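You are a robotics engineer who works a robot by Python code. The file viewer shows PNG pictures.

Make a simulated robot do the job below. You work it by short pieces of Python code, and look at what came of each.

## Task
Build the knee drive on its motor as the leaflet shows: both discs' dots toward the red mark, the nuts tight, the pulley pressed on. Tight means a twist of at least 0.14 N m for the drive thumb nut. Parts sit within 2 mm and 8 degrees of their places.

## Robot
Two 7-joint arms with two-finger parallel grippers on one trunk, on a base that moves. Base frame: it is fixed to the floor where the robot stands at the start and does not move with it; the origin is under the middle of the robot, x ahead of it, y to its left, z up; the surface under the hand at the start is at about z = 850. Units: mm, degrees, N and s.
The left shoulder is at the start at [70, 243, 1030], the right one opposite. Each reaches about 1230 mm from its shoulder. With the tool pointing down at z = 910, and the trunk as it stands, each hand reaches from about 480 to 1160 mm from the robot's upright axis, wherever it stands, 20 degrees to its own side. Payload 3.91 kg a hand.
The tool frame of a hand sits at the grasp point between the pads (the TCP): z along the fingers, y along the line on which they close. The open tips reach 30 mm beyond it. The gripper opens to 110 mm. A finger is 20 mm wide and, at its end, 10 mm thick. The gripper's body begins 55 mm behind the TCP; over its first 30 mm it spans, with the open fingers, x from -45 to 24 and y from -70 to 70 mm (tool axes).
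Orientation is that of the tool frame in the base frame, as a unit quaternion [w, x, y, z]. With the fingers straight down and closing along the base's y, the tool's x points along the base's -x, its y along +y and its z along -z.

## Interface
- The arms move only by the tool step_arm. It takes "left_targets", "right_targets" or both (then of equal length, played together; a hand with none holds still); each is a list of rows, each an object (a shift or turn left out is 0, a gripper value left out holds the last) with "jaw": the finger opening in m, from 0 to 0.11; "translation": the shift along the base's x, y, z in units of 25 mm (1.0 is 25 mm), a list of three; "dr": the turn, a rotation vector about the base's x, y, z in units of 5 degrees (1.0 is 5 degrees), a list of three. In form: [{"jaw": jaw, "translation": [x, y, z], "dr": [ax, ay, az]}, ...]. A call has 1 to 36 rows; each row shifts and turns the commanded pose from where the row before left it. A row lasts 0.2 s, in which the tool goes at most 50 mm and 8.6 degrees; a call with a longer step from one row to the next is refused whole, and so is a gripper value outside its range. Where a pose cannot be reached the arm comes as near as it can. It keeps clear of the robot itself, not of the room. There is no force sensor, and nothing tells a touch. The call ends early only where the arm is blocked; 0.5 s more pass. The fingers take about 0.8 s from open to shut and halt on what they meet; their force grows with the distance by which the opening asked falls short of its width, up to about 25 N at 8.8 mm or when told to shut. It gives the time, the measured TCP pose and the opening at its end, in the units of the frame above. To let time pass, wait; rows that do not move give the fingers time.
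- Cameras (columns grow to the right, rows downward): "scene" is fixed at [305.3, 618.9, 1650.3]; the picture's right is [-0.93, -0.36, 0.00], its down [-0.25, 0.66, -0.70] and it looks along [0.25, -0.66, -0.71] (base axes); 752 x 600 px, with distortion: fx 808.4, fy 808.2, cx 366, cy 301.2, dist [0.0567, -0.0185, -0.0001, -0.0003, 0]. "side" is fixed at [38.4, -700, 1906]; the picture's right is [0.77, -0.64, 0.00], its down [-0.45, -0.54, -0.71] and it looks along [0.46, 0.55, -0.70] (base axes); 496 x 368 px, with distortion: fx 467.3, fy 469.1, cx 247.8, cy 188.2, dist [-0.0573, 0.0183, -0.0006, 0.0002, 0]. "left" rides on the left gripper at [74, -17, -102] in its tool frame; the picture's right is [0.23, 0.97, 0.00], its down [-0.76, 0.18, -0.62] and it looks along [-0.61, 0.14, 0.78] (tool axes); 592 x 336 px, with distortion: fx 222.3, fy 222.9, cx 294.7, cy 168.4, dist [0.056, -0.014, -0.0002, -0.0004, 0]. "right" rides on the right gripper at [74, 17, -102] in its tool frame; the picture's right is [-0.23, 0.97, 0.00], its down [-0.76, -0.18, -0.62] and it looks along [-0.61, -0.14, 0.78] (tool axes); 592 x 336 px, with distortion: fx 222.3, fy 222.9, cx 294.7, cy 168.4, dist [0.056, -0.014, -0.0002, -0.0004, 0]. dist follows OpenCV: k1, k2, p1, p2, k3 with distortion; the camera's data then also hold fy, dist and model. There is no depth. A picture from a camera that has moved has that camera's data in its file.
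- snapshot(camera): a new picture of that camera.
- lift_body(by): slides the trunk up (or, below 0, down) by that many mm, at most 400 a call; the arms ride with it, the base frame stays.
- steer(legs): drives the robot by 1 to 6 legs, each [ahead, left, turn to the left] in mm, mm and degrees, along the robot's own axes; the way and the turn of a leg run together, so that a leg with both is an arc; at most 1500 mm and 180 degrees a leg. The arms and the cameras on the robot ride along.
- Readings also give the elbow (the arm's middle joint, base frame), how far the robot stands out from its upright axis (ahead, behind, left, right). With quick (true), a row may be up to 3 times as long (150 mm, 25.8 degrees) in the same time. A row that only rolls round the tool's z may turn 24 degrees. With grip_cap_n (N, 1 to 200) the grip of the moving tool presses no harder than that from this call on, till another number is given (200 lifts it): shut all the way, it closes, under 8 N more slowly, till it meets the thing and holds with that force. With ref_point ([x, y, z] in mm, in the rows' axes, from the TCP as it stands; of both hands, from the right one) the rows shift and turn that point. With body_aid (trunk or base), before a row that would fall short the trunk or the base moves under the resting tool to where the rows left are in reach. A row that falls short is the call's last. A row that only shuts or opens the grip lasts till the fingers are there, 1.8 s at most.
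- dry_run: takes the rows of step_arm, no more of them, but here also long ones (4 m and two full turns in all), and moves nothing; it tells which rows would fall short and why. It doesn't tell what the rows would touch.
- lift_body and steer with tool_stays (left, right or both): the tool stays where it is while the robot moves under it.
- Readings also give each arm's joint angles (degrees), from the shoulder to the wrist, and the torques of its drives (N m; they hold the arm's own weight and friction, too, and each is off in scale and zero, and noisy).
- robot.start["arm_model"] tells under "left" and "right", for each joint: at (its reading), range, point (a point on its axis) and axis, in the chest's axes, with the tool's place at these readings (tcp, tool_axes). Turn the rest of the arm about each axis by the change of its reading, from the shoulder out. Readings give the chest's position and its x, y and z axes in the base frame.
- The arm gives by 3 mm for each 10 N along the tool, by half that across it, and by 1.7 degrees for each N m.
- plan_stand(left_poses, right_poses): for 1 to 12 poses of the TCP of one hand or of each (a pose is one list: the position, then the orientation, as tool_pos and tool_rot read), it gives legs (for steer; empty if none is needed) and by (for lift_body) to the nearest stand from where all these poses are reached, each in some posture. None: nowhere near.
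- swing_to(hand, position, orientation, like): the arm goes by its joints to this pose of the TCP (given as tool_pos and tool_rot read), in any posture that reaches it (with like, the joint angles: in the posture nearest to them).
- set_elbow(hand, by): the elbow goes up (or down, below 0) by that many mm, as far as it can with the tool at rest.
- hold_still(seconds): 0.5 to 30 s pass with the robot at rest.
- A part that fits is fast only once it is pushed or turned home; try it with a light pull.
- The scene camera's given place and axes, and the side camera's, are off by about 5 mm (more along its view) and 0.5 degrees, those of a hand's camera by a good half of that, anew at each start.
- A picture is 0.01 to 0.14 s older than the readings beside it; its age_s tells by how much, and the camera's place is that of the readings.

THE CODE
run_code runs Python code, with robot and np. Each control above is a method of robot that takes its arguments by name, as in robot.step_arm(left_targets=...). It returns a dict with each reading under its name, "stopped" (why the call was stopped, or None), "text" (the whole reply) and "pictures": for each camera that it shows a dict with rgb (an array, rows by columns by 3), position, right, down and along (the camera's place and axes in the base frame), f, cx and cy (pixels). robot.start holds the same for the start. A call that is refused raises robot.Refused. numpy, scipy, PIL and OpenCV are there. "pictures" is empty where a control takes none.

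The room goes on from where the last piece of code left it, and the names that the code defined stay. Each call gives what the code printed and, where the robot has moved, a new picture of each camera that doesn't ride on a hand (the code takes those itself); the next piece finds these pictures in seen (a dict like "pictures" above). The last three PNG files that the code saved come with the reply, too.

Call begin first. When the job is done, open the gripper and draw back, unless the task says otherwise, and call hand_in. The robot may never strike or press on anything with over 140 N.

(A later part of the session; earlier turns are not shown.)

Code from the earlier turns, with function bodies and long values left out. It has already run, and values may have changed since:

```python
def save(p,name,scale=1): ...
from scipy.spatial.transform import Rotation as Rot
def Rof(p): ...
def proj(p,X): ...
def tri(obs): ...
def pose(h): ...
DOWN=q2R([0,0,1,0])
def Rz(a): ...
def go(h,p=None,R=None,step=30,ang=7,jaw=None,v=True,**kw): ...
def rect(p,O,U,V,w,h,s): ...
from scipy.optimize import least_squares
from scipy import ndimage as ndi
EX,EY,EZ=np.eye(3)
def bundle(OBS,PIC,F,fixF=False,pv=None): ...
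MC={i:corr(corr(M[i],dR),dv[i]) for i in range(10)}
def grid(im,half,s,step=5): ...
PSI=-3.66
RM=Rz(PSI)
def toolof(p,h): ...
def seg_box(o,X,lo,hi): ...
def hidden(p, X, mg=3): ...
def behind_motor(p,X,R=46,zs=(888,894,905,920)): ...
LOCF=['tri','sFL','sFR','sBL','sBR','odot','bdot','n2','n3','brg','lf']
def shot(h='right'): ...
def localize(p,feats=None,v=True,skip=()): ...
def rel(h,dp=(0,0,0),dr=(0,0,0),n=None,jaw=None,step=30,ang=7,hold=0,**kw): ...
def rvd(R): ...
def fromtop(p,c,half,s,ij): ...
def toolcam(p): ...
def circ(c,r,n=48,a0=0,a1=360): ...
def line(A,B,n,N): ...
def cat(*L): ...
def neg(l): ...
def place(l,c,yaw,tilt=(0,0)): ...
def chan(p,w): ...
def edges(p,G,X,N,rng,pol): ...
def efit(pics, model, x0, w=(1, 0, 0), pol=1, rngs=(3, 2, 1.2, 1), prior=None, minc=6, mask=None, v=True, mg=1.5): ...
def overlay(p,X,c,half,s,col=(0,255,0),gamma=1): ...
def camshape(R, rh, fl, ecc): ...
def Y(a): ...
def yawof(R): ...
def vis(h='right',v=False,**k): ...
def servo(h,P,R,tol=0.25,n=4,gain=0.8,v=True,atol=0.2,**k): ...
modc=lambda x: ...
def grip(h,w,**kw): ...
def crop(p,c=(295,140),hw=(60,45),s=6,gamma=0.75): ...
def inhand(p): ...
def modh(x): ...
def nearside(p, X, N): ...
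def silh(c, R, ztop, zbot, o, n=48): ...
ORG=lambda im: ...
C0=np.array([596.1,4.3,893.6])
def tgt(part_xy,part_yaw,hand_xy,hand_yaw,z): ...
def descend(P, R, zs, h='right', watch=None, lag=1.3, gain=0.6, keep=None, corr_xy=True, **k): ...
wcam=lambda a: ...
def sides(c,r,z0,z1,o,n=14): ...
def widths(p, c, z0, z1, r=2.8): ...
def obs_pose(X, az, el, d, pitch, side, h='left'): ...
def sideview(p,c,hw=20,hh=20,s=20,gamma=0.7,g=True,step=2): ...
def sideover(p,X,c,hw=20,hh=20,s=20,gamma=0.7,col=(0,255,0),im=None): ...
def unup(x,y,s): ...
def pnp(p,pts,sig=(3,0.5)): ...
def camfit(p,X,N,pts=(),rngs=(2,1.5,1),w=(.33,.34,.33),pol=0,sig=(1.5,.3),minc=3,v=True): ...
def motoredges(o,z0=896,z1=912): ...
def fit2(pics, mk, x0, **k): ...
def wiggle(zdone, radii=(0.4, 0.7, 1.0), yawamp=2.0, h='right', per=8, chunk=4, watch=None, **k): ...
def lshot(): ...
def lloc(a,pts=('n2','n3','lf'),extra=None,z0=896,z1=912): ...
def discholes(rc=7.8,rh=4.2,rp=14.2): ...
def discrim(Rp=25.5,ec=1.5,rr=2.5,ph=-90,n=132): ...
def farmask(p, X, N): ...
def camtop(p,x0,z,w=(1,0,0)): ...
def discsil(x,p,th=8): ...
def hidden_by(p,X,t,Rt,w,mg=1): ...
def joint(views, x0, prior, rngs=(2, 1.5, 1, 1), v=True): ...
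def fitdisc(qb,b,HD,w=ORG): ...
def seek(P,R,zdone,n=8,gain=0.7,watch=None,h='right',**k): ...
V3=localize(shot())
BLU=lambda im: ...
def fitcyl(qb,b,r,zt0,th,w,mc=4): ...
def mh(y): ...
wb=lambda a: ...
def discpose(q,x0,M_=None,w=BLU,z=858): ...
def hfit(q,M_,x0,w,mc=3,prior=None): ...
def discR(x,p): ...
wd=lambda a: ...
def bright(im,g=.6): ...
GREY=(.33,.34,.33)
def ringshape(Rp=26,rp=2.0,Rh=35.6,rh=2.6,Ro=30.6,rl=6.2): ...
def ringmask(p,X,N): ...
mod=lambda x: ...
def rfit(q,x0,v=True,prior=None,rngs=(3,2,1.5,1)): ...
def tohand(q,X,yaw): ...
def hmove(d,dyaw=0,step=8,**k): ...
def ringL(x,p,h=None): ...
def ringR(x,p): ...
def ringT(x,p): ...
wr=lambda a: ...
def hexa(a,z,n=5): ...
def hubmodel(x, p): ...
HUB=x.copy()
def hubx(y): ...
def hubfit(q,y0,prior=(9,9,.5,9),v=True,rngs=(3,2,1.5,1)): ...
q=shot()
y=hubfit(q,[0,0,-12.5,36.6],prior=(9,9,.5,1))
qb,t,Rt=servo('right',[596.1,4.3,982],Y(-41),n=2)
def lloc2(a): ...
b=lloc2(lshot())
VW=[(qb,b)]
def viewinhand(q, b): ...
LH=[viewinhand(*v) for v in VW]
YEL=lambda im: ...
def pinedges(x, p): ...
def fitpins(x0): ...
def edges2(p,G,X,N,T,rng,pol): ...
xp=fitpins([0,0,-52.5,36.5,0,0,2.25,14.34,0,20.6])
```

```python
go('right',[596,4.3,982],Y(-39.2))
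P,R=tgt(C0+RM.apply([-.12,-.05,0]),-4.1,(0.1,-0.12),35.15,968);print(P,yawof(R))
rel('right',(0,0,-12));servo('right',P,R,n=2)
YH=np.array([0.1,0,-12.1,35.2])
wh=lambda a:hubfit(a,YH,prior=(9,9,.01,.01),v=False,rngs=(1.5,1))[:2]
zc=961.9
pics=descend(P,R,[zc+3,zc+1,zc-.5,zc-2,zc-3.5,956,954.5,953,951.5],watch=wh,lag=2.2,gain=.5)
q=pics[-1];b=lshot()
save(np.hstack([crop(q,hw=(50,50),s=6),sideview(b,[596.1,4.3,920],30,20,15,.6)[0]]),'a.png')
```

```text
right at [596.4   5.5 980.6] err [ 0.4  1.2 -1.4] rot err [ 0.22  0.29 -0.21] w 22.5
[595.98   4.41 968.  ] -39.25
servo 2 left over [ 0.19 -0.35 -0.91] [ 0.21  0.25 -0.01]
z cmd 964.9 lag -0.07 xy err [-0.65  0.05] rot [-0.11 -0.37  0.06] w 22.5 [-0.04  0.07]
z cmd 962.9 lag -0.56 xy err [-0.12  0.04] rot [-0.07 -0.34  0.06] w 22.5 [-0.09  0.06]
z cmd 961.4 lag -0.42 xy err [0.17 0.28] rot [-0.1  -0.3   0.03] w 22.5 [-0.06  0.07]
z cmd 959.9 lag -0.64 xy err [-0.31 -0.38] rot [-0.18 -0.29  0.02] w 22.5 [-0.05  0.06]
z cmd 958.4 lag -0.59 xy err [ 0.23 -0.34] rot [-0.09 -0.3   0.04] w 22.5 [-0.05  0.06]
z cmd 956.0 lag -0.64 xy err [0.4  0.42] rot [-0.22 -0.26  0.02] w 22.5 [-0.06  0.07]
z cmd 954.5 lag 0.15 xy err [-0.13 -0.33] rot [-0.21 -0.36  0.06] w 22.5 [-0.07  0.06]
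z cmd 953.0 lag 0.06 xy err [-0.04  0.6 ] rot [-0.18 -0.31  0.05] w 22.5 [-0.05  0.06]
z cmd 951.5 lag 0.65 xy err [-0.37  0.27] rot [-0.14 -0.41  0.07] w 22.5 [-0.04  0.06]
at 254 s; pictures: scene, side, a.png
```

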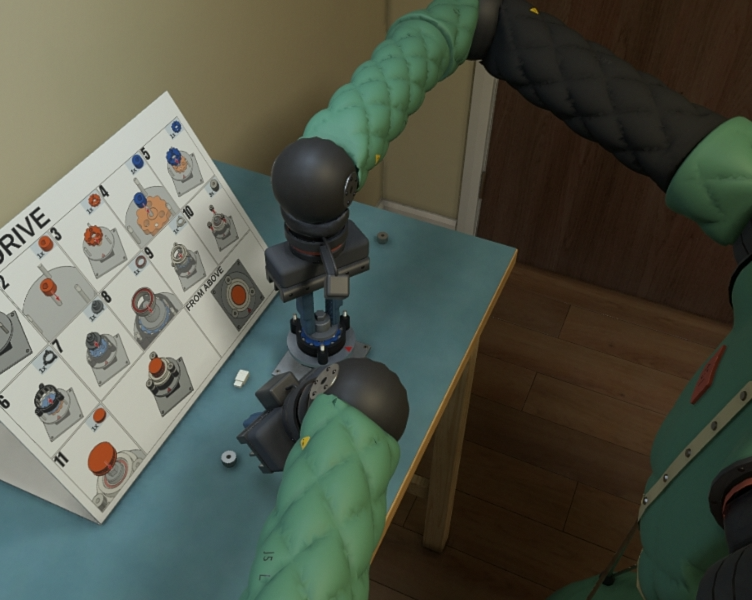

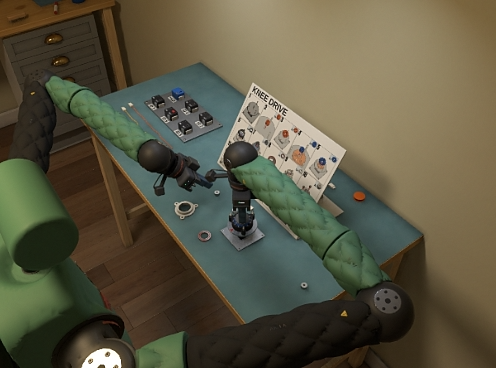

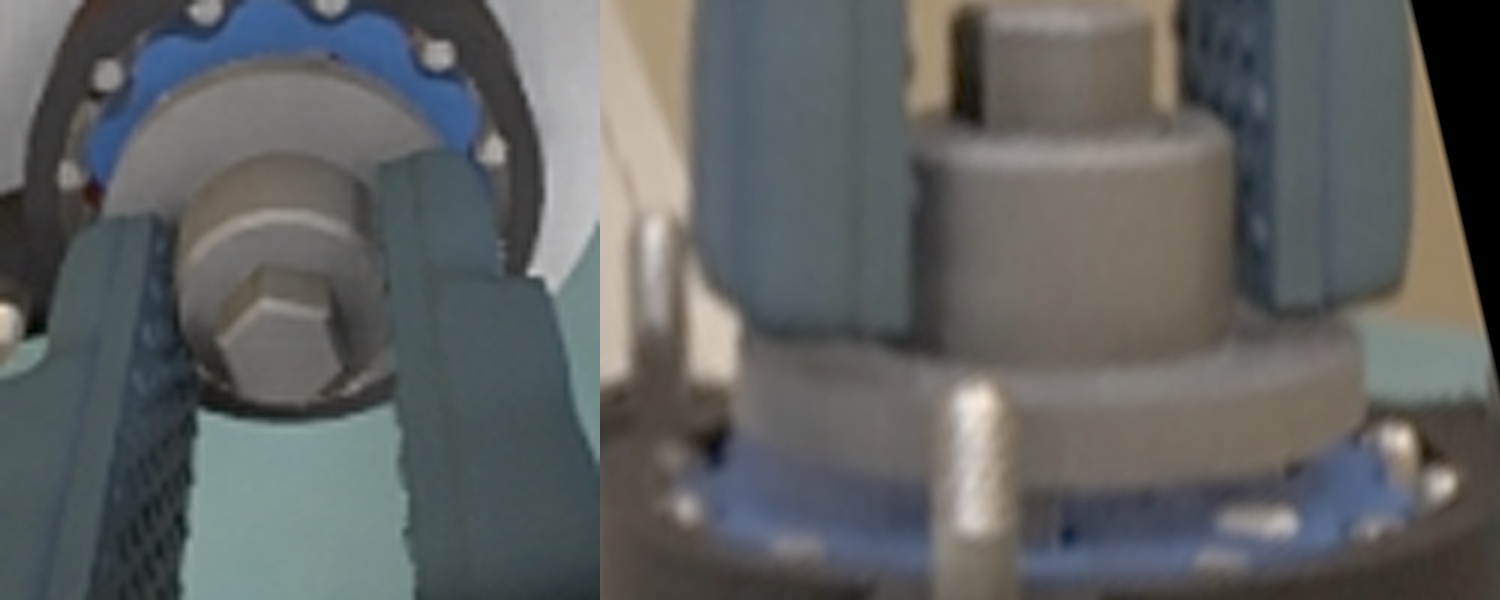

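```python
pics=descend(P,R,[950,948.5,947,945.5,944.5],watch=wh,lag=2.2,gain=.5)
q=pics[-1];b=lshot();print(toolof(q,'right')[0])
save(np.hstack([crop(q,hw=(50,50),s=6),sideview(b,[596.1,4.3,920],30,20,15,.6)[0]]),'a.png')
```

```text
z cmd 950.0 lag -0.51 xy err [-0.07 -0.36] rot [-0.09 -0.25  0.04] w 22.5 [-0.07  0.08]
z cmd 948.5 lag -0.19 xy err [-0.08 -0.1 ] rot [-0.16 -0.35  0.04] w 22.5 [-0.05  0.1 ]
z cmd 947.0 lag 0.54 xy err [0.07 0.37] rot [-0.22 -0.27  0.02] w 22.5 [-0.05  0.11]
z cmd 945.5 lag 1.81 xy err [0.29 0.14] rot [-0.01  0.03  0.03] w 22.5 [-0.05  0.12]
z cmd 944.5 lag 2.80 xy err [0.31 0.1 ] rot [0.02 0.05 0.04] w 22.5 [-0.05  0.12]
LAGGING
[596.29   4.51 947.3 ]
at 256 s; pictures: scene, side, a.png
```

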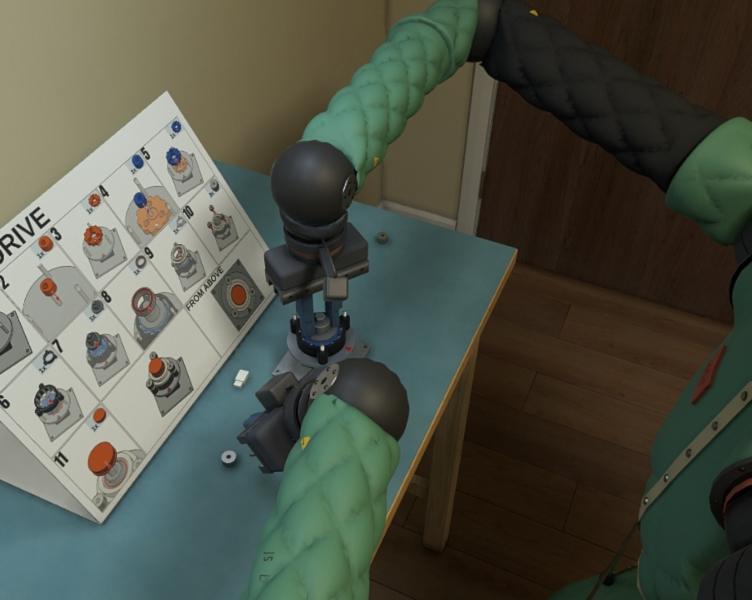

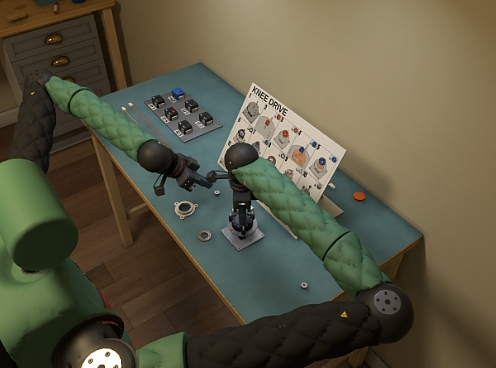

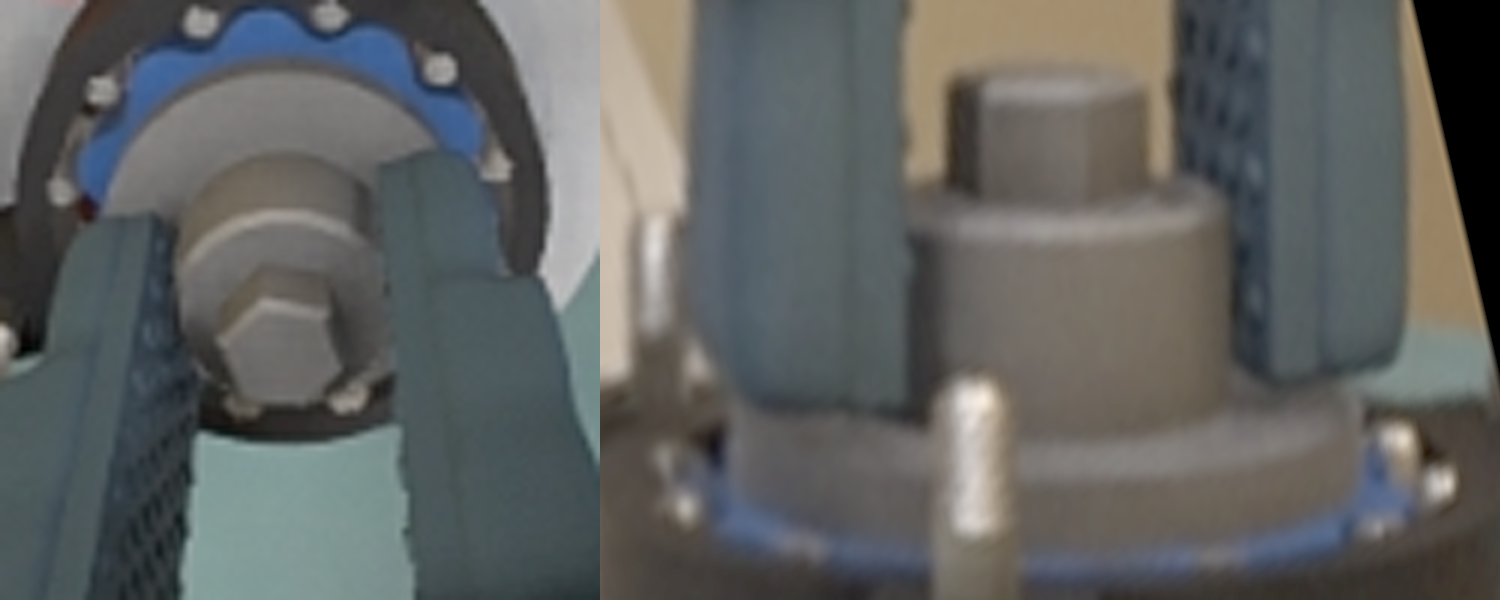

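```python
rel('right',(0,0,2));grip('right',34);rel('right',(0,0,45),step=12)
q,t,Rt=vis(v=True);b=lloc2(lshot())
def hubW(y,p):
    return hubmodel(hubx(y),p)
def hubL(y,p):
    X,N,k=hubmodel(hubx(y),p);k=k.copy();d=(X-p['position'])[:,:2];c=(d*N[:,:2]).sum(1)/np.linalg.norm(d,axis=1)
    k[:]=False;k[:30]=c[:30]>.3;k[114:]=c[114:]<-.6;return X,N,k
y=joint([(q,hubW,GREY,0,1.2),(b,hubL,GREY,0,2)],[596.1,4.3,935.2,-4.1],[9,9,2,.5],rngs=(2,1.5,1));HUBW=y.copy();print(RM.inv().apply(y[:3]-C0))
def postw(p,c,z0,z1,r):
    o=np.array(p['position']);d=(np.array(c[:2])-o[:2]);d/=np.linalg.norm(d);N=np.array([-d[1],d[0],0])
    im=rect(p,np.array([c[0],c[1],z1])-(r+4)*N,N,-EZ,2*r+8,z1-z0,20).astype(float);im=(im[...,2]-im[...,0]).mean(0)
    g=ndi.gaussian_filter1d(im,4,order=1);s=(np.arange(len(im))+.5)/20-r-4
    a=s[np.argmax(np.where(abs(s+r)<2,g,-9))];b=s[np.argmin(np.where(abs(s-r)<2,g,9))];return N,a,b
print(postw(b,C0,922,926,11.9),postw(b,C0,930,934,6.5))
save(np.hstack([overlay(q,hubW(y,q)[0][hubW(y,q)[2]],[*C0[:2],920],35,10,gamma=.7),sideover(b,hubL(y,b)[0][hubL(y,b)[2]],[596.1,4.3,920],25,25,14,.6)]),'a.png')
LHOME=pose('left');print(LHOME[0],yawof(LHOME[1]))
LAWAY=(LHOME[0]+[20,230,110],LHOME[1])
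go('left',LHOME[0]+[10,40,30],step=15);go('left',*LAWAY)
```

```text
width 33.8
loc d [ 0.09 -1.01  0.66  0.03 -0.06  0.12] {'tri': 0.07, 'sFL': 0.14, 'sFR': 0.1, 'sBL': 0.02, 'n2': 0.1}
camfit [-0.04  0.01 -0.01  0.    0.01 -0.  ] n 40 mad 0.11092282561214431 pts [ 0.05 -0.02 -0.02  0.01 -0.   -0.05]
joint [596.25   4.42 934.35  -4.12] [85, 25] mad 0.127
[ 0.14  0.13 40.75]
(array([0.84, 0.55, 0.  ]), np.float64(-11.775), np.float64(11.874999999999998)) (array([0.84, 0.55, 0.  ]), np.float64(-6.625), np.float64(6.925000000000001))
[586.1 177.9 944.1] -17.973748209006644
left at [597.3 216.3 973.6] err [ 1.2 -1.6 -0.5] rot err [0. 0. 0.] w 0.3
left at [ 605.4  409.3 1054.3] err [-0.7  1.4  0.2] rot err [0. 0. 0.] w 0.3
at 262 s; pictures: scene, side, a.png
```

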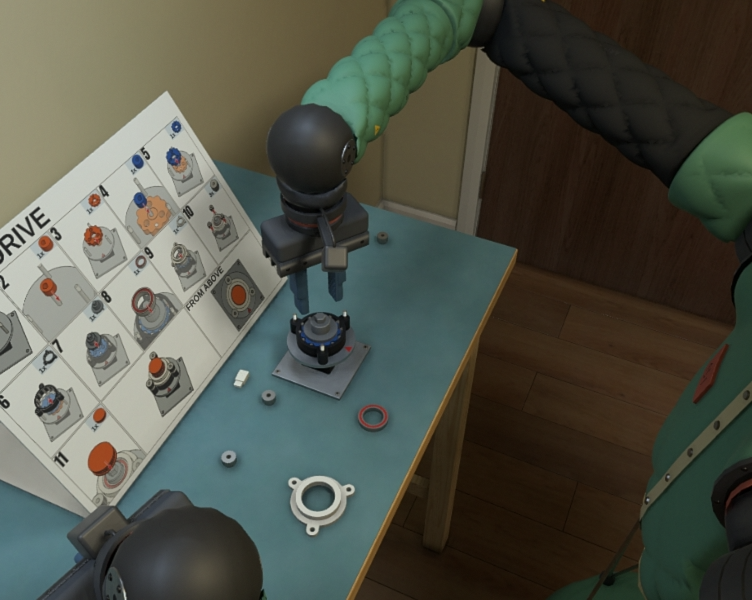

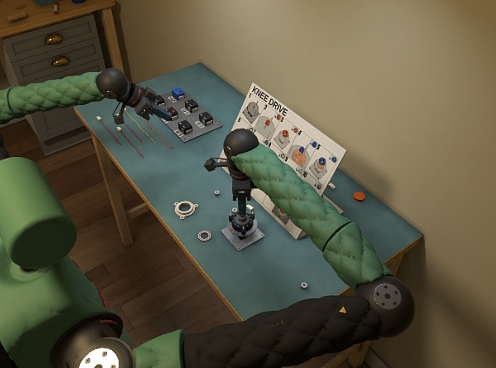

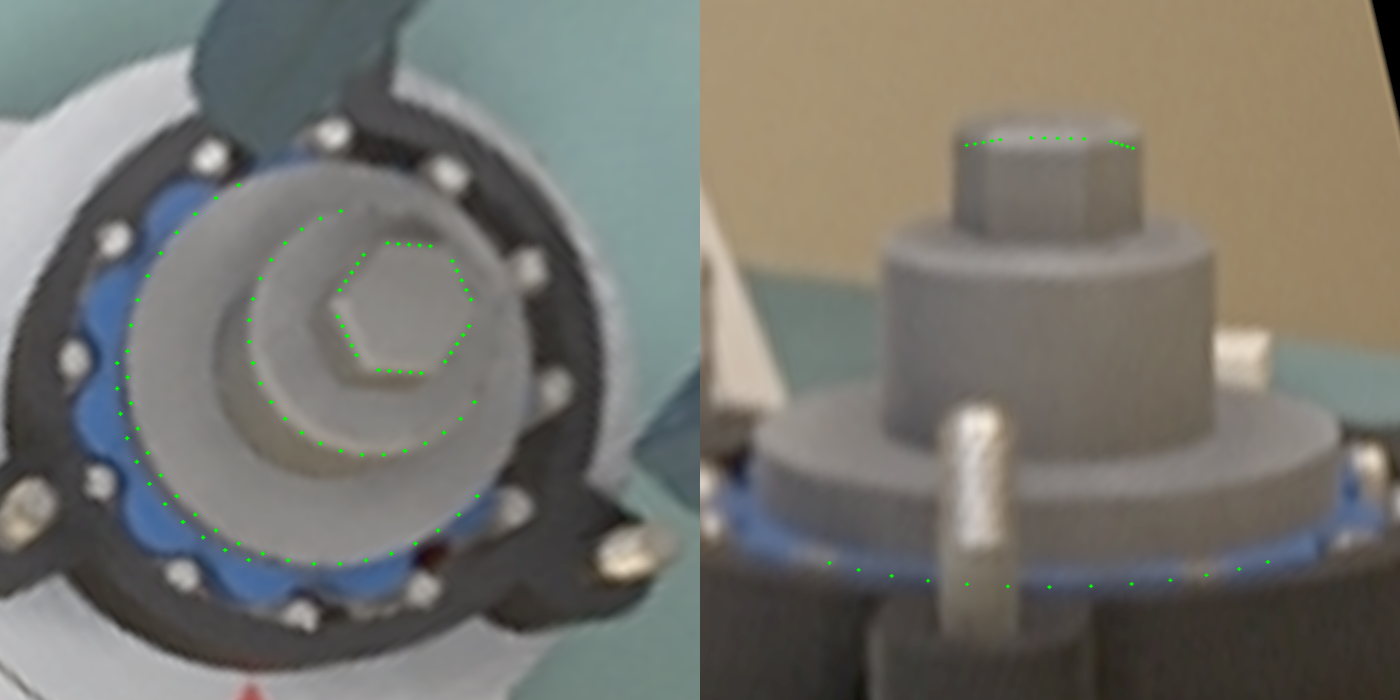

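```python
rel('right',(0,0,10))
go('right',[504,65.6,990],Y(PSI),jaw=50)
go('right',[504,65.6,915],Y(PSI),step=15)
q,t,Rt=vis(v=True);print(t)
RED=lambda im:im[...,0]-0.5*im[...,1]-0.5*im[...,2]
def redring(x): return cat(circ(x[:3],x[3],48),neg(circ(x[:3],x[4],48)))
x=efit([MC[2],MC[6],MC[8],V3,q],redring,[503.7,65.6,857,16.5,13.8],w=RED)
BR_=x.copy()
x1=efit([MC[2],MC[6],MC[8],V3],lambda y:cat(circ(x[:3],y[0],48),neg(circ(x[:3],y[1],48))),[18.2,12.2],w=(.5,.3,.2),rngs=(1,1,1))
save(np.hstack([overlay(p,redring(x)[0],x[:3],24,14,gamma=.8) for p in(q,MC[6])]),'a.png')
```

```text
right at [503.7  65.8 988.2] err [-0.3  0.2 -1.8] rot err [ 0.23  0.11 -0.12] w 50.1
right at [504.1  65.  916.2] err [ 0.1 -0.6  1.2] rot err [-0.23  0.12 -0.24] w 50.1
loc d [ 0.56  1.32  0.8  -0.07  0.06  0.02] {'sFL': 0.05, 'brg': 0.06}
[504.9   64.   916.46]
fit [503.74  65.59 856.95  16.57  13.97] n 475 mad 0.19
fit [18.37 12.23] n 375 mad 0.1
at 266 s; pictures: scene, side, a.png
```

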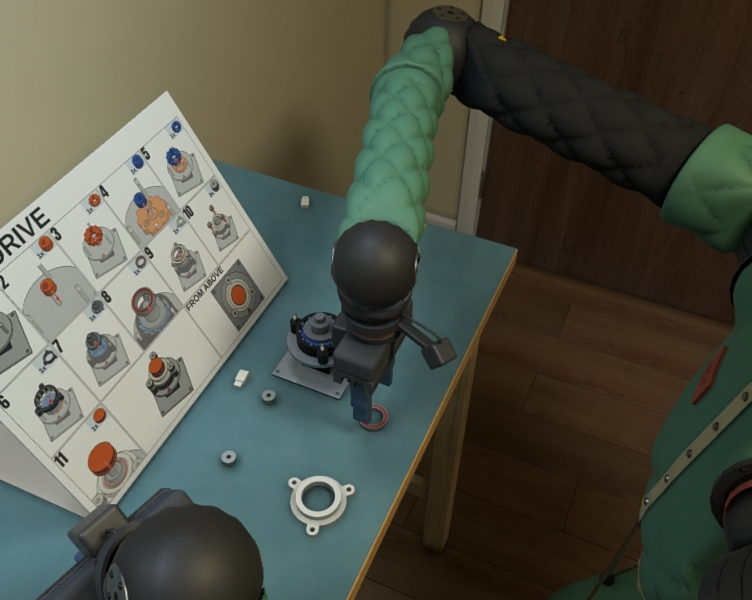

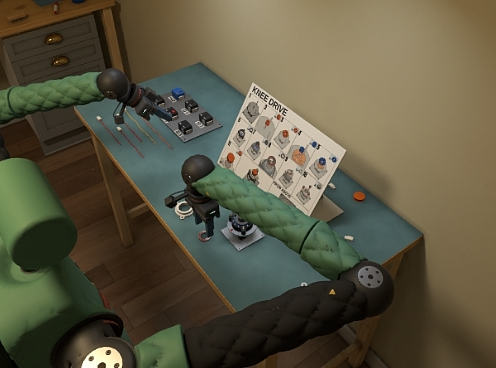

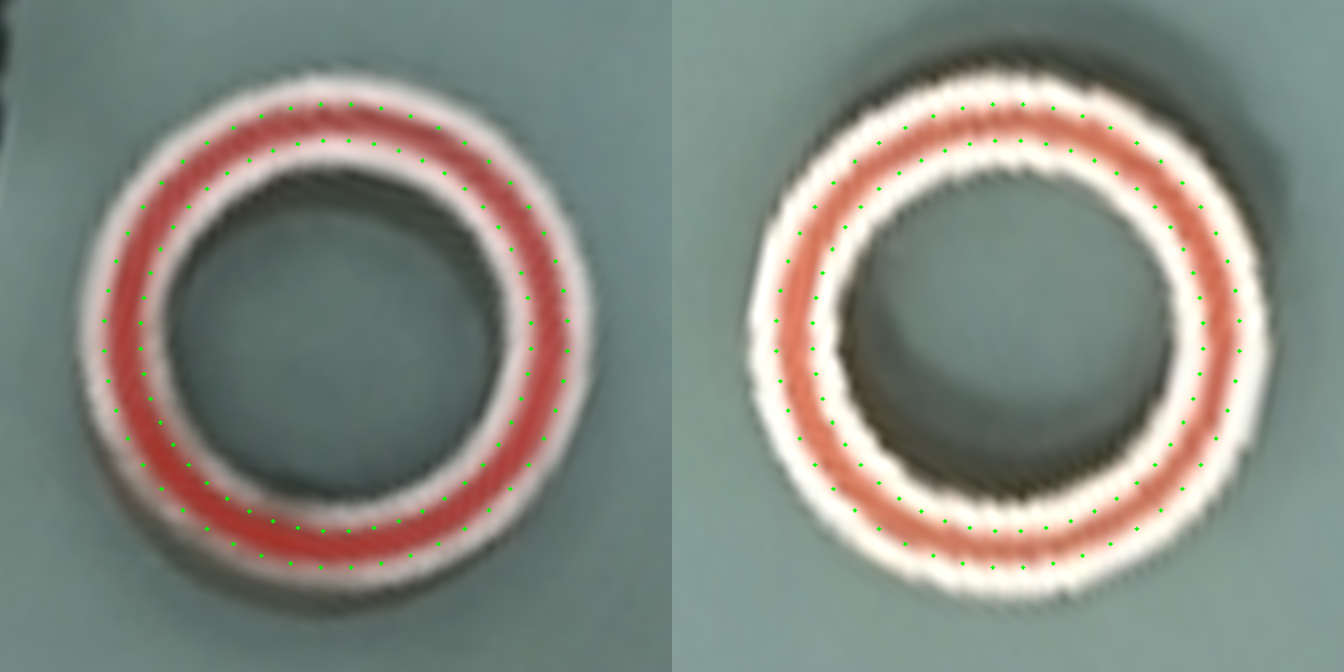

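```python
P=np.array([503.74,65.6,900]);R=Y(PSI)
servo('right',P,R,n=1)
pics=descend(P,R,[890,884,881.0],lag=2)
def bfit(q,x0,v=True,prior=(9,9,9)): return efit([inhand(q)],lambda x:redring(np.r_[x,BR_[3:]]),x0,w=RED,prior=prior,v=v,rngs=(2,1.5,1),mg=.5)
q=pics[-1];t,Rt=toolof(q,'right');x=bfit(q,[0,0,857-t[2]]);print(t,pose('right')[0])
grip('right',0,grip_cap_n=22)
rel('right',(0,0,30),step=10);LOCF.remove('brg')
q=shot();HG=bfit(q,x)
rel('right',(0,0,75))
go('right',[596,4.3,985],Y(PSI))
go('left',LHOME[0]+[10,40,30]);go('left',LHOME[0]+[3,0,0],LHOME[1],step=15)
qb,t,Rt=servo('right',[596.1,4.3,972],Y(PSI),n=2);HG=bfit(qb,HG)
b=lloc2(lshot())
Xb=t+(Rt*DOWN.inv()).apply(HG)
save(sideover(b,silh(Xb,18.3,Xb[2],Xb[2]-7,b['position'])[0],[596.1,4.3,935],30,22,20,.6),'a.png');save(crop(qb,hw=(60,50),s=7),'b.png')
```

```text
servo 1 left over [-0.11  0.16 -0.51] [ 0.19  0.3  -0.32]
z cmd 890.0 lag -0.23 xy err [-0.07  0.35] rot [-0.18 -0.3   0.33] w 50.1 
z cmd 884.0 lag 0.86 xy err [-0.69  0.05] rot [-0.22 -0.37  0.36] w 50.1 
z cmd 881.0 lag -0.53 xy err [ 0.59 -0.42] rot [-0.17 -0.3   0.33] w 50.1 
fit [ -0.06   0.3  -24.49] n 96 mad 0.1
[504.33  65.18 880.47] [503.3  65.7 880.1]
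width 36.2
fit [ -0.2    0.15 -24.09] n 96 mad 0.094
right at [597.2   2.1 984.5] err [ 1.2 -2.2 -0.5] rot err [-0.01 -0.34 -0.12] w 36.2
left at [595.4 217.7 975. ] err [-0.7 -0.2  0.9] rot err [ 0.11 -0.02  0.04] w 0.3
left at [589.9 177.6 942.5] err [ 0.8 -0.3 -1.6] rot err [ 0.11 -0.02  0.04] w 0.3
servo 2 left over [ 0.42 -0.8   0.16] [-0.2  -0.04 -0.35]
fit [ -0.21   0.18 -24.06] n 96 mad 0.098
camfit [-0.05  0.1  -0.07  0.02  0.02 -0.01] n 41 mad 0.15675533371836392 pts [ 0.03 -0.03 -0.03  0.    0.02 -0.02]
at 278 s; pictures: scene, side, a.png, b.png
```

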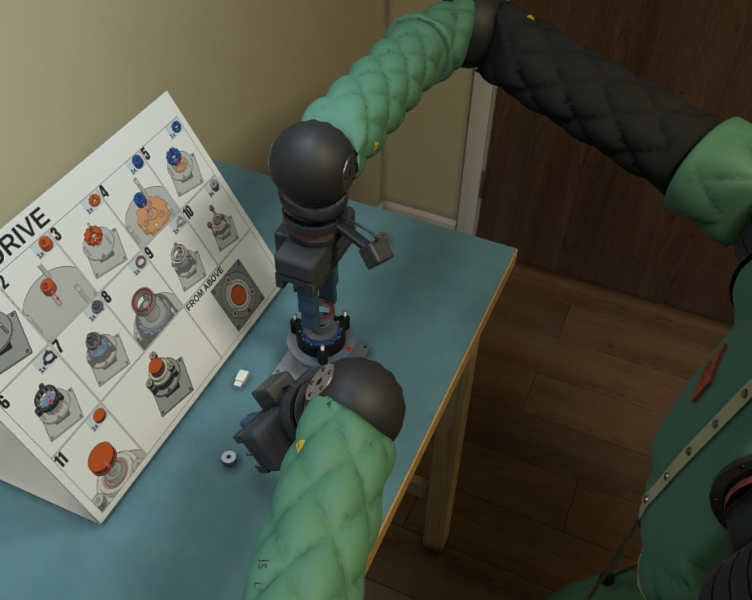

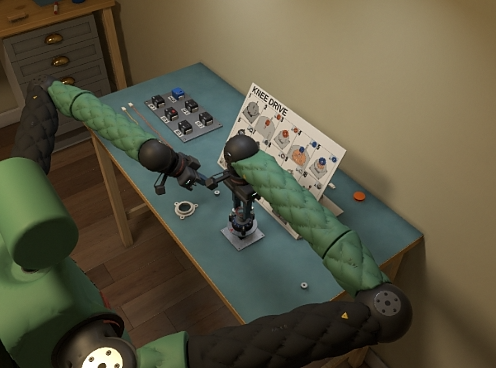

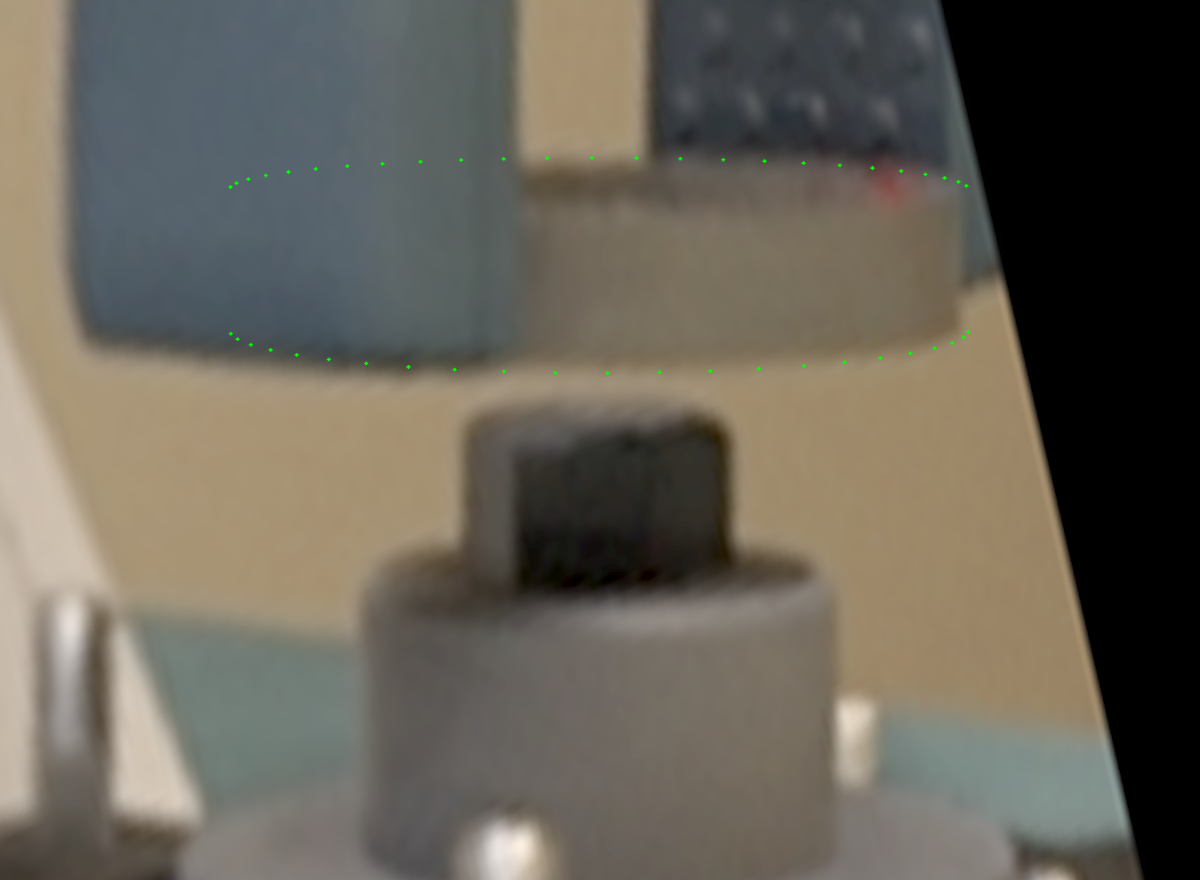

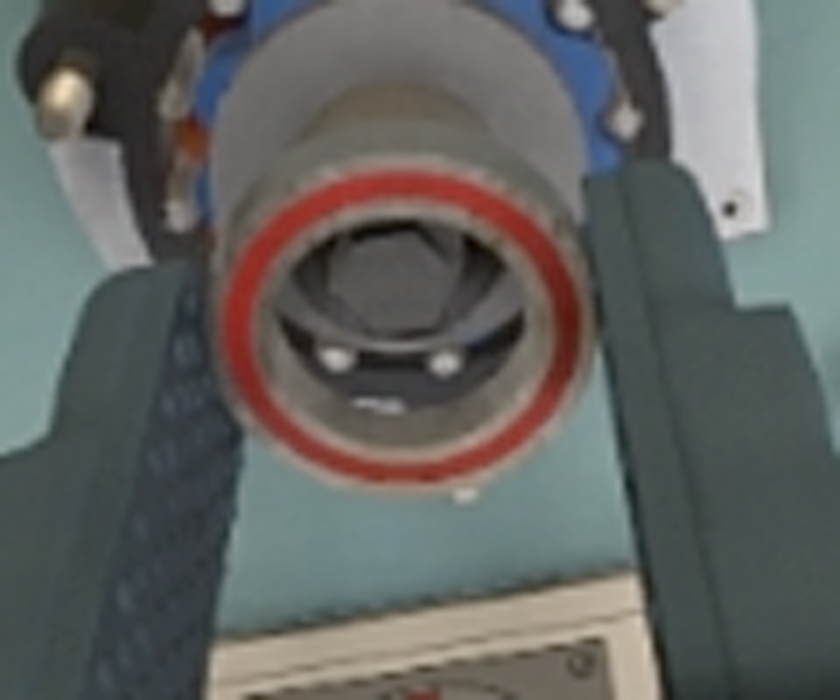

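```python
P,R=tgt([596.12,4.35],PSI,(-0.25,0.18),0,963)
wg=lambda a:bfit(a,HG,v=False,prior=(9,9,.01))[:2]
zc=958.3
pics=descend(P,R,[966,zc+4,zc+2,zc+.7,zc-.5,zc-2],watch=wg,lag=3,gain=.5)
ok,q,t,Rt=seek(P,R,zc-1.2,watch=wg,n=2)
if not ok: ok,q,t,Rt=wiggle(zc-1.2,watch=wg,radii=(0.6,1.0),yawamp=0,chunk=2)
print(ok)
if ok:
    pics=descend(P,R,[954,951.5,949,947,945.5,944.2],watch=wg,lag=2,gain=.4);q=pics[-1]
b=lshot();print(toolof(q,'right')[0])
save(np.hstack([crop(q,hw=(50,50),s=6),sideview(b,[596.1,4.3,920],30,20,15,.6)[0]]),'a.png')
```

```text
z cmd 966.0 lag 0.55 xy err [-0.52  0.22] rot [0.21 0.   0.32] w 36.2 [-0.22  0.18]
z cmd 962.3 lag 1.32 xy err [-0.07  0.33] rot [0.2  0.05 0.32] w 36.2 [-0.22  0.18]
z cmd 960.3 lag 0.98 xy err [0.36 0.59] rot [0.19 0.01 0.33] w 36.2 [-0.23  0.17]
z cmd 959.0 lag 0.82 xy err [-0.08  0.29] rot [0.22 0.13 0.34] w 36.2 [-0.21  0.16]
z cmd 957.8 lag 0.36 xy err [-0.2  -0.81] rot [0.22 0.1  0.31] w 36.2 [-0.23  0.17]
z cmd 956.3 lag 1.69 xy err [-0.06  0.11] rot [0.18 0.1  0.32] w 36.2 [-0.22  0.18]
seek z 957.20 xy err [0.05 0.37] [-0.22  0.16]
seek z 957.23 xy err [-0.    0.37] [-0.22  0.17]
off [0.42 0.42] 0.0 at [596.78   4.08 956.79] yaw -3.3 [-0.23  0.18]
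done at [596.18   4.16 957.12] yaw -3.3
True
z cmd 954.0 lag 0.45 xy err [ 0.   -0.26] rot [0.22 0.07 0.33] w 36.2 [-0.22  0.17]
z cmd 951.5 lag 0.08 xy err [0.06 0.25] rot [0.21 0.1  0.32] w 36.2 [-0.23  0.17]
z cmd 949.0 lag -0.01 xy err [-0.64  0.47] rot [0.21 0.06 0.33] w 36.2 [-0.23  0.16]
z cmd 947.0 lag 0.12 xy err [-0.27  0.55] rot [0.18 0.03 0.34] w 36.2 [-0.18  0.15]
z cmd 945.5 lag 0.22 xy err [0.24 0.22] rot [0.2  0.08 0.33] w 36.2 [-0.21  0.16]
z cmd 944.2 lag 1.49 xy err [-0.29  0.3 ] rot [0.27 0.05 0.3 ] w 36.2 [-0.2   0.16]
[596.07   4.45 945.69]
at 286 s; pictures: scene, side, a.png
```

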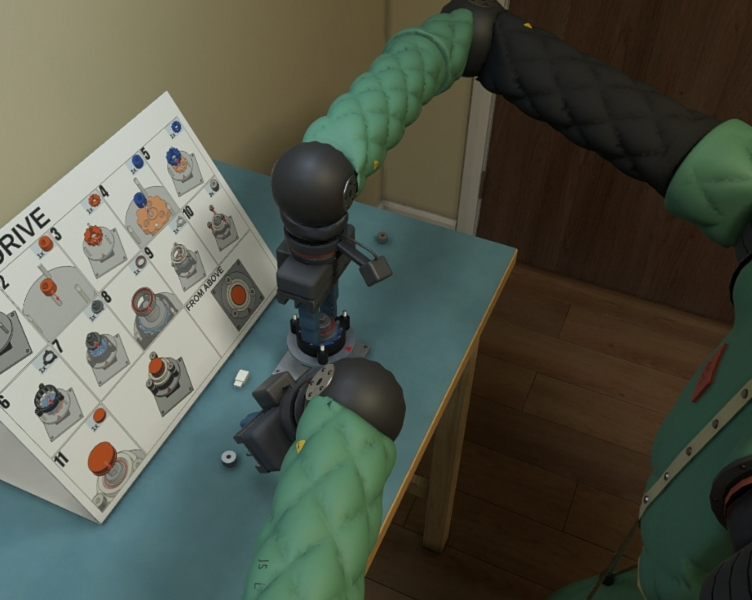

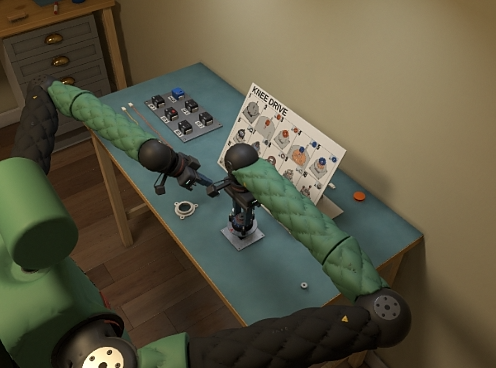

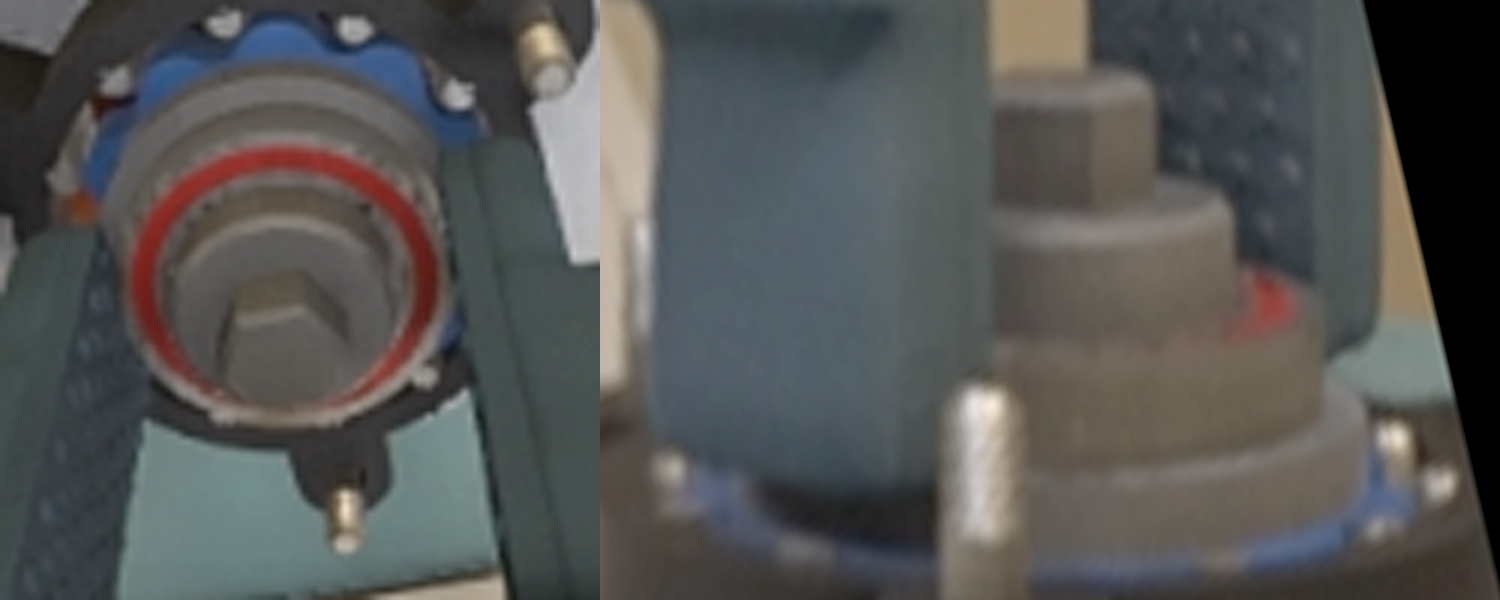

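```python
rel('right',(0.15,-0.15,-2));q,t,Rt=vis();print(t,wg(q))
rel('right',(0,0,3));print(vis()[1])
grip('right',48);rel('right',(0,0,45),step=12)
q,t,Rt=vis(v=True);b=lloc2(lshot())
xg=efit([q],lambda x:redring(np.r_[x,BR_[3:]]),[596.1,4.3,921.5],w=RED,rngs=(2,1.5,1),mask=lambda p,X,N:X[:,0]>600);print(RM.inv().apply(xg-C0))
im=np.hstack([overlay(q,redring(np.r_[xg,BR_[3:]])[0],[*C0[:2],921.5],35,10,gamma=.7),sideview(b,[596.1,4.3,920],25,25,14,.6)[0]]);save(im,'a.png')
go('left',LHOME[0]+[10,40,30],step=15);go('left',LAWAY[0]+[0,40,20],LAWAY[1])
go('right',[545,150,990],Y(0),jaw=90)
K0=localize(shot());save(K0,'b.png',2)
```

```text
[596.27   4.33 945.65] [-0.19  0.18]
[596.52   4.2  945.68]
width 48.0
loc d [ 0.37 -0.62 -1.07  0.1  -0.05 -0.06] {'tri': 0.06, 'sFL': 0.11, 'sFR': 0.03, 'n2': 0.11, 'n3': 0.03, 'n1': 0.03}
camfit [ 0.05  0.15 -0.01  0.04  0.   -0.03] n 44 mad 0.11960431397548038 pts [ 0.04 -0.06 -0.03  0.02  0.01 -0.02]
fit [596.53   3.78 921.18] n 56 mad 0.09
[ 0.46 -0.49 27.58]
left at [596.6 217.6 973.7] err [ 0.5 -0.3 -0.4] rot err [0. 0. 0.] w 0.3
left at [ 606.6  447.5 1074.5] err [ 0.5 -0.4  0.4] rot err [0. 0. 0.] w 0.3
right at [546.8 149.8 987.9] err [ 1.8 -0.2 -2.1] rot err [-0.57  0.11 -0.46] w 90.3
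loc d [ 0.08  0.08  0.13  0.06 -0.16 -0.11] {'tri': 0.13, 'sFL': 0.03, 'sFR': 0.13, 'n2': 0.02, 'n3': 0.04, 'n1': 0.05}
at 294 s; pictures: scene, side, a.png, b.png
```

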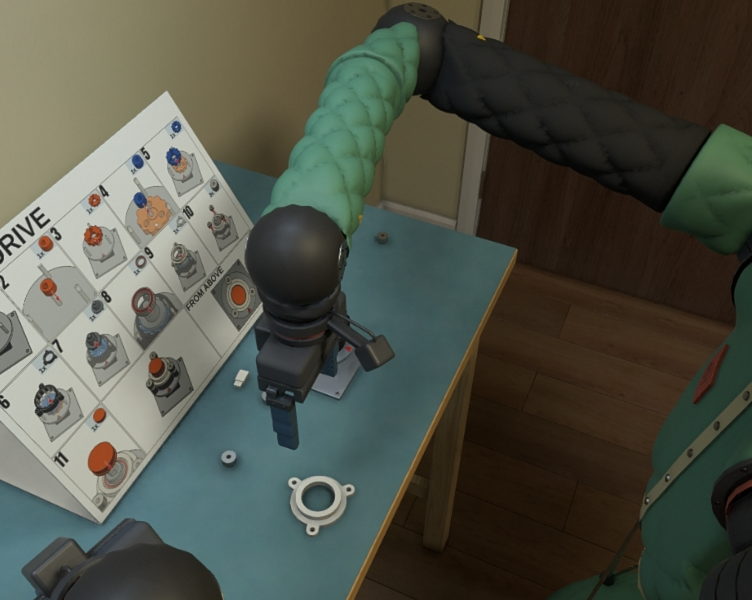

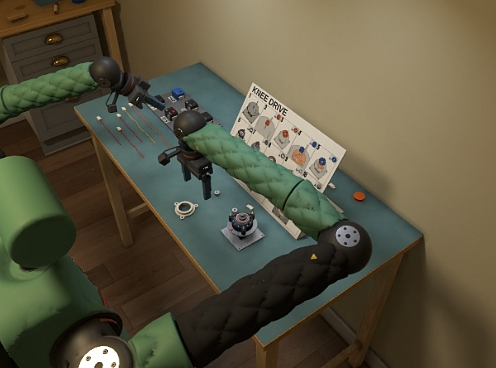

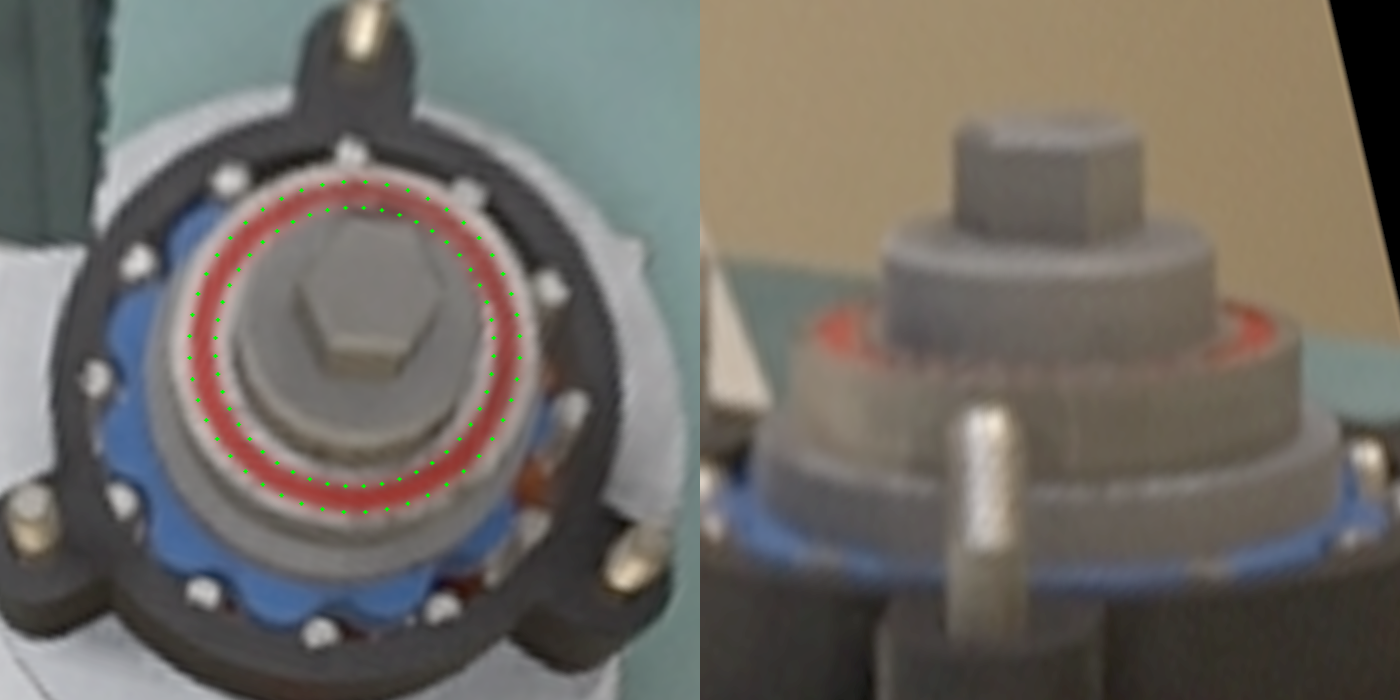

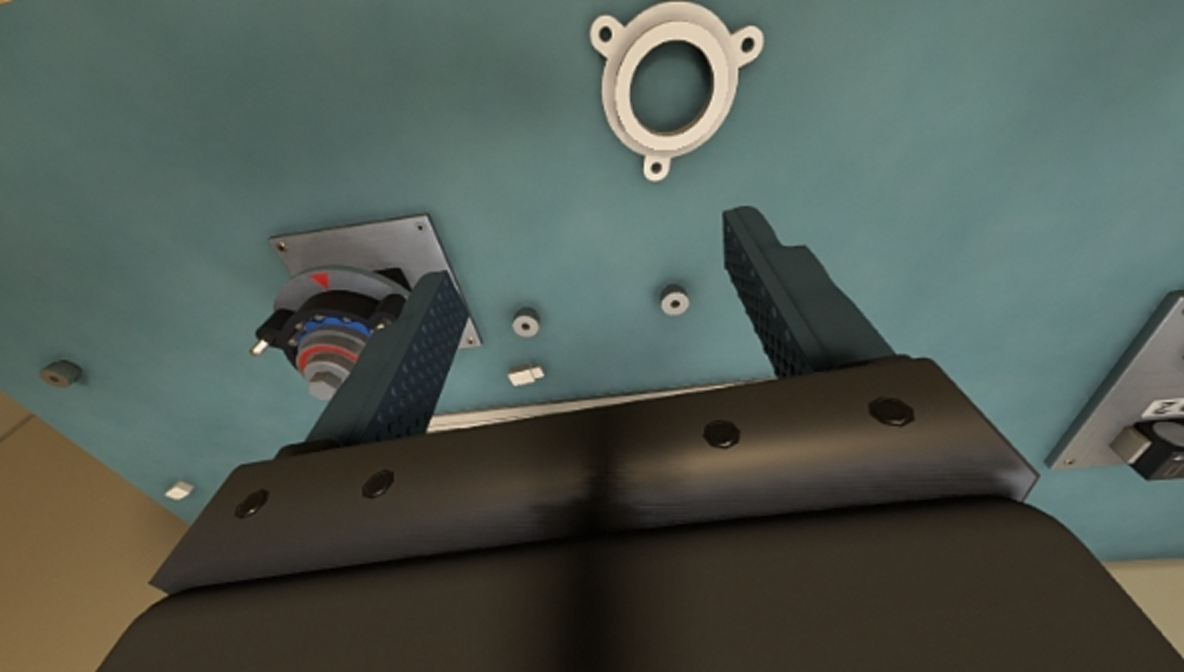

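```python
c1,er=tri([(K0,(671/2,87/2)),(MC[2],(661/1.3,(448-299)/1.3)),(MC[7],((846-770)/1.3,(960-897)/1.3))]);print(c1,er)
h1,er=tri([(K0,(657/2,168/2)),(MC[2],(603/1.3,(479-299)/1.3)),(MC[7],((879-770)/1.3,(918-897)/1.3))]);print(h1,er)
def coverm(x,p):
    # cx,cy,yaw,zfl,ztop,Rh,rh,rl,Rfl,Rboss,Rbore
    L=[neg(circ([x[5]*np.cos(a),x[5]*np.sin(a),x[3]],x[6],16)) for a in np.radians([0,120,240])]
    L+=[circ([x[5]*np.cos(a),x[5]*np.sin(a),x[3]],x[7],12,np.degrees(a)-85,np.degrees(a)+85) for a in np.radians([0,120,240])]
    L+=[circ([0,0,x[3]],x[8],12,a+18,a+102) for a in(0,120,240)]
    L+=[circ([0,0,x[4]],x[9],48),neg(circ([0,0,x[4]],x[10],48))]
    X,N=place(cat(*L),[x[0],x[1],0],x[2]);k=np.ones(len(X),bool)
    o=p['position'];Q=o+(X-o)*((x[4]-o[2])/(X[:,2]-o[2]))[:,None]
    k[:120]=np.hypot(Q[:120,0]-x[0],Q[:120,1]-x[1])>x[9]+1.5
    return X,N,k
yaw0=np.degrees(np.arctan2(*(h1-c1)[1::-1]));print(yaw0)
x=joint([(p,coverm,GREY,1,4) for p in(K0,MC[2],MC[7])],[c1[0],c1[1],yaw0,854,864,35.6,2.7,6.3,30.6,23.5,18.7],[9]*11,rngs=(4,3,2,1.5,1))
CV=x.copy()
save(np.hstack([overlay(K0,coverm(x,K0)[0],[x[0],x[1],x[4]],46,8),overlay(MC[7],coverm(x,K0)[0],[x[0],x[1],x[4]],46,8)]),'a.png')
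```

```text
[519.55 192.97 862.25] [array([ 0.5, -0.3]), array([0.1, 0.8]), array([1.5, 0.9])]
[555.09 181.93 854.57] [array([-0.4, -0.4]), array([-0.4,  0.2]), array([-0.8, -0.4])]
-17.253981712961718
joint [520.71 191.95 -17.3  854.85 862.82  35.65   2.66   6.53  30.79  24.71  18.54] [211, 183, 197] mad 0.187
at 294 s; pictures: a.png
```

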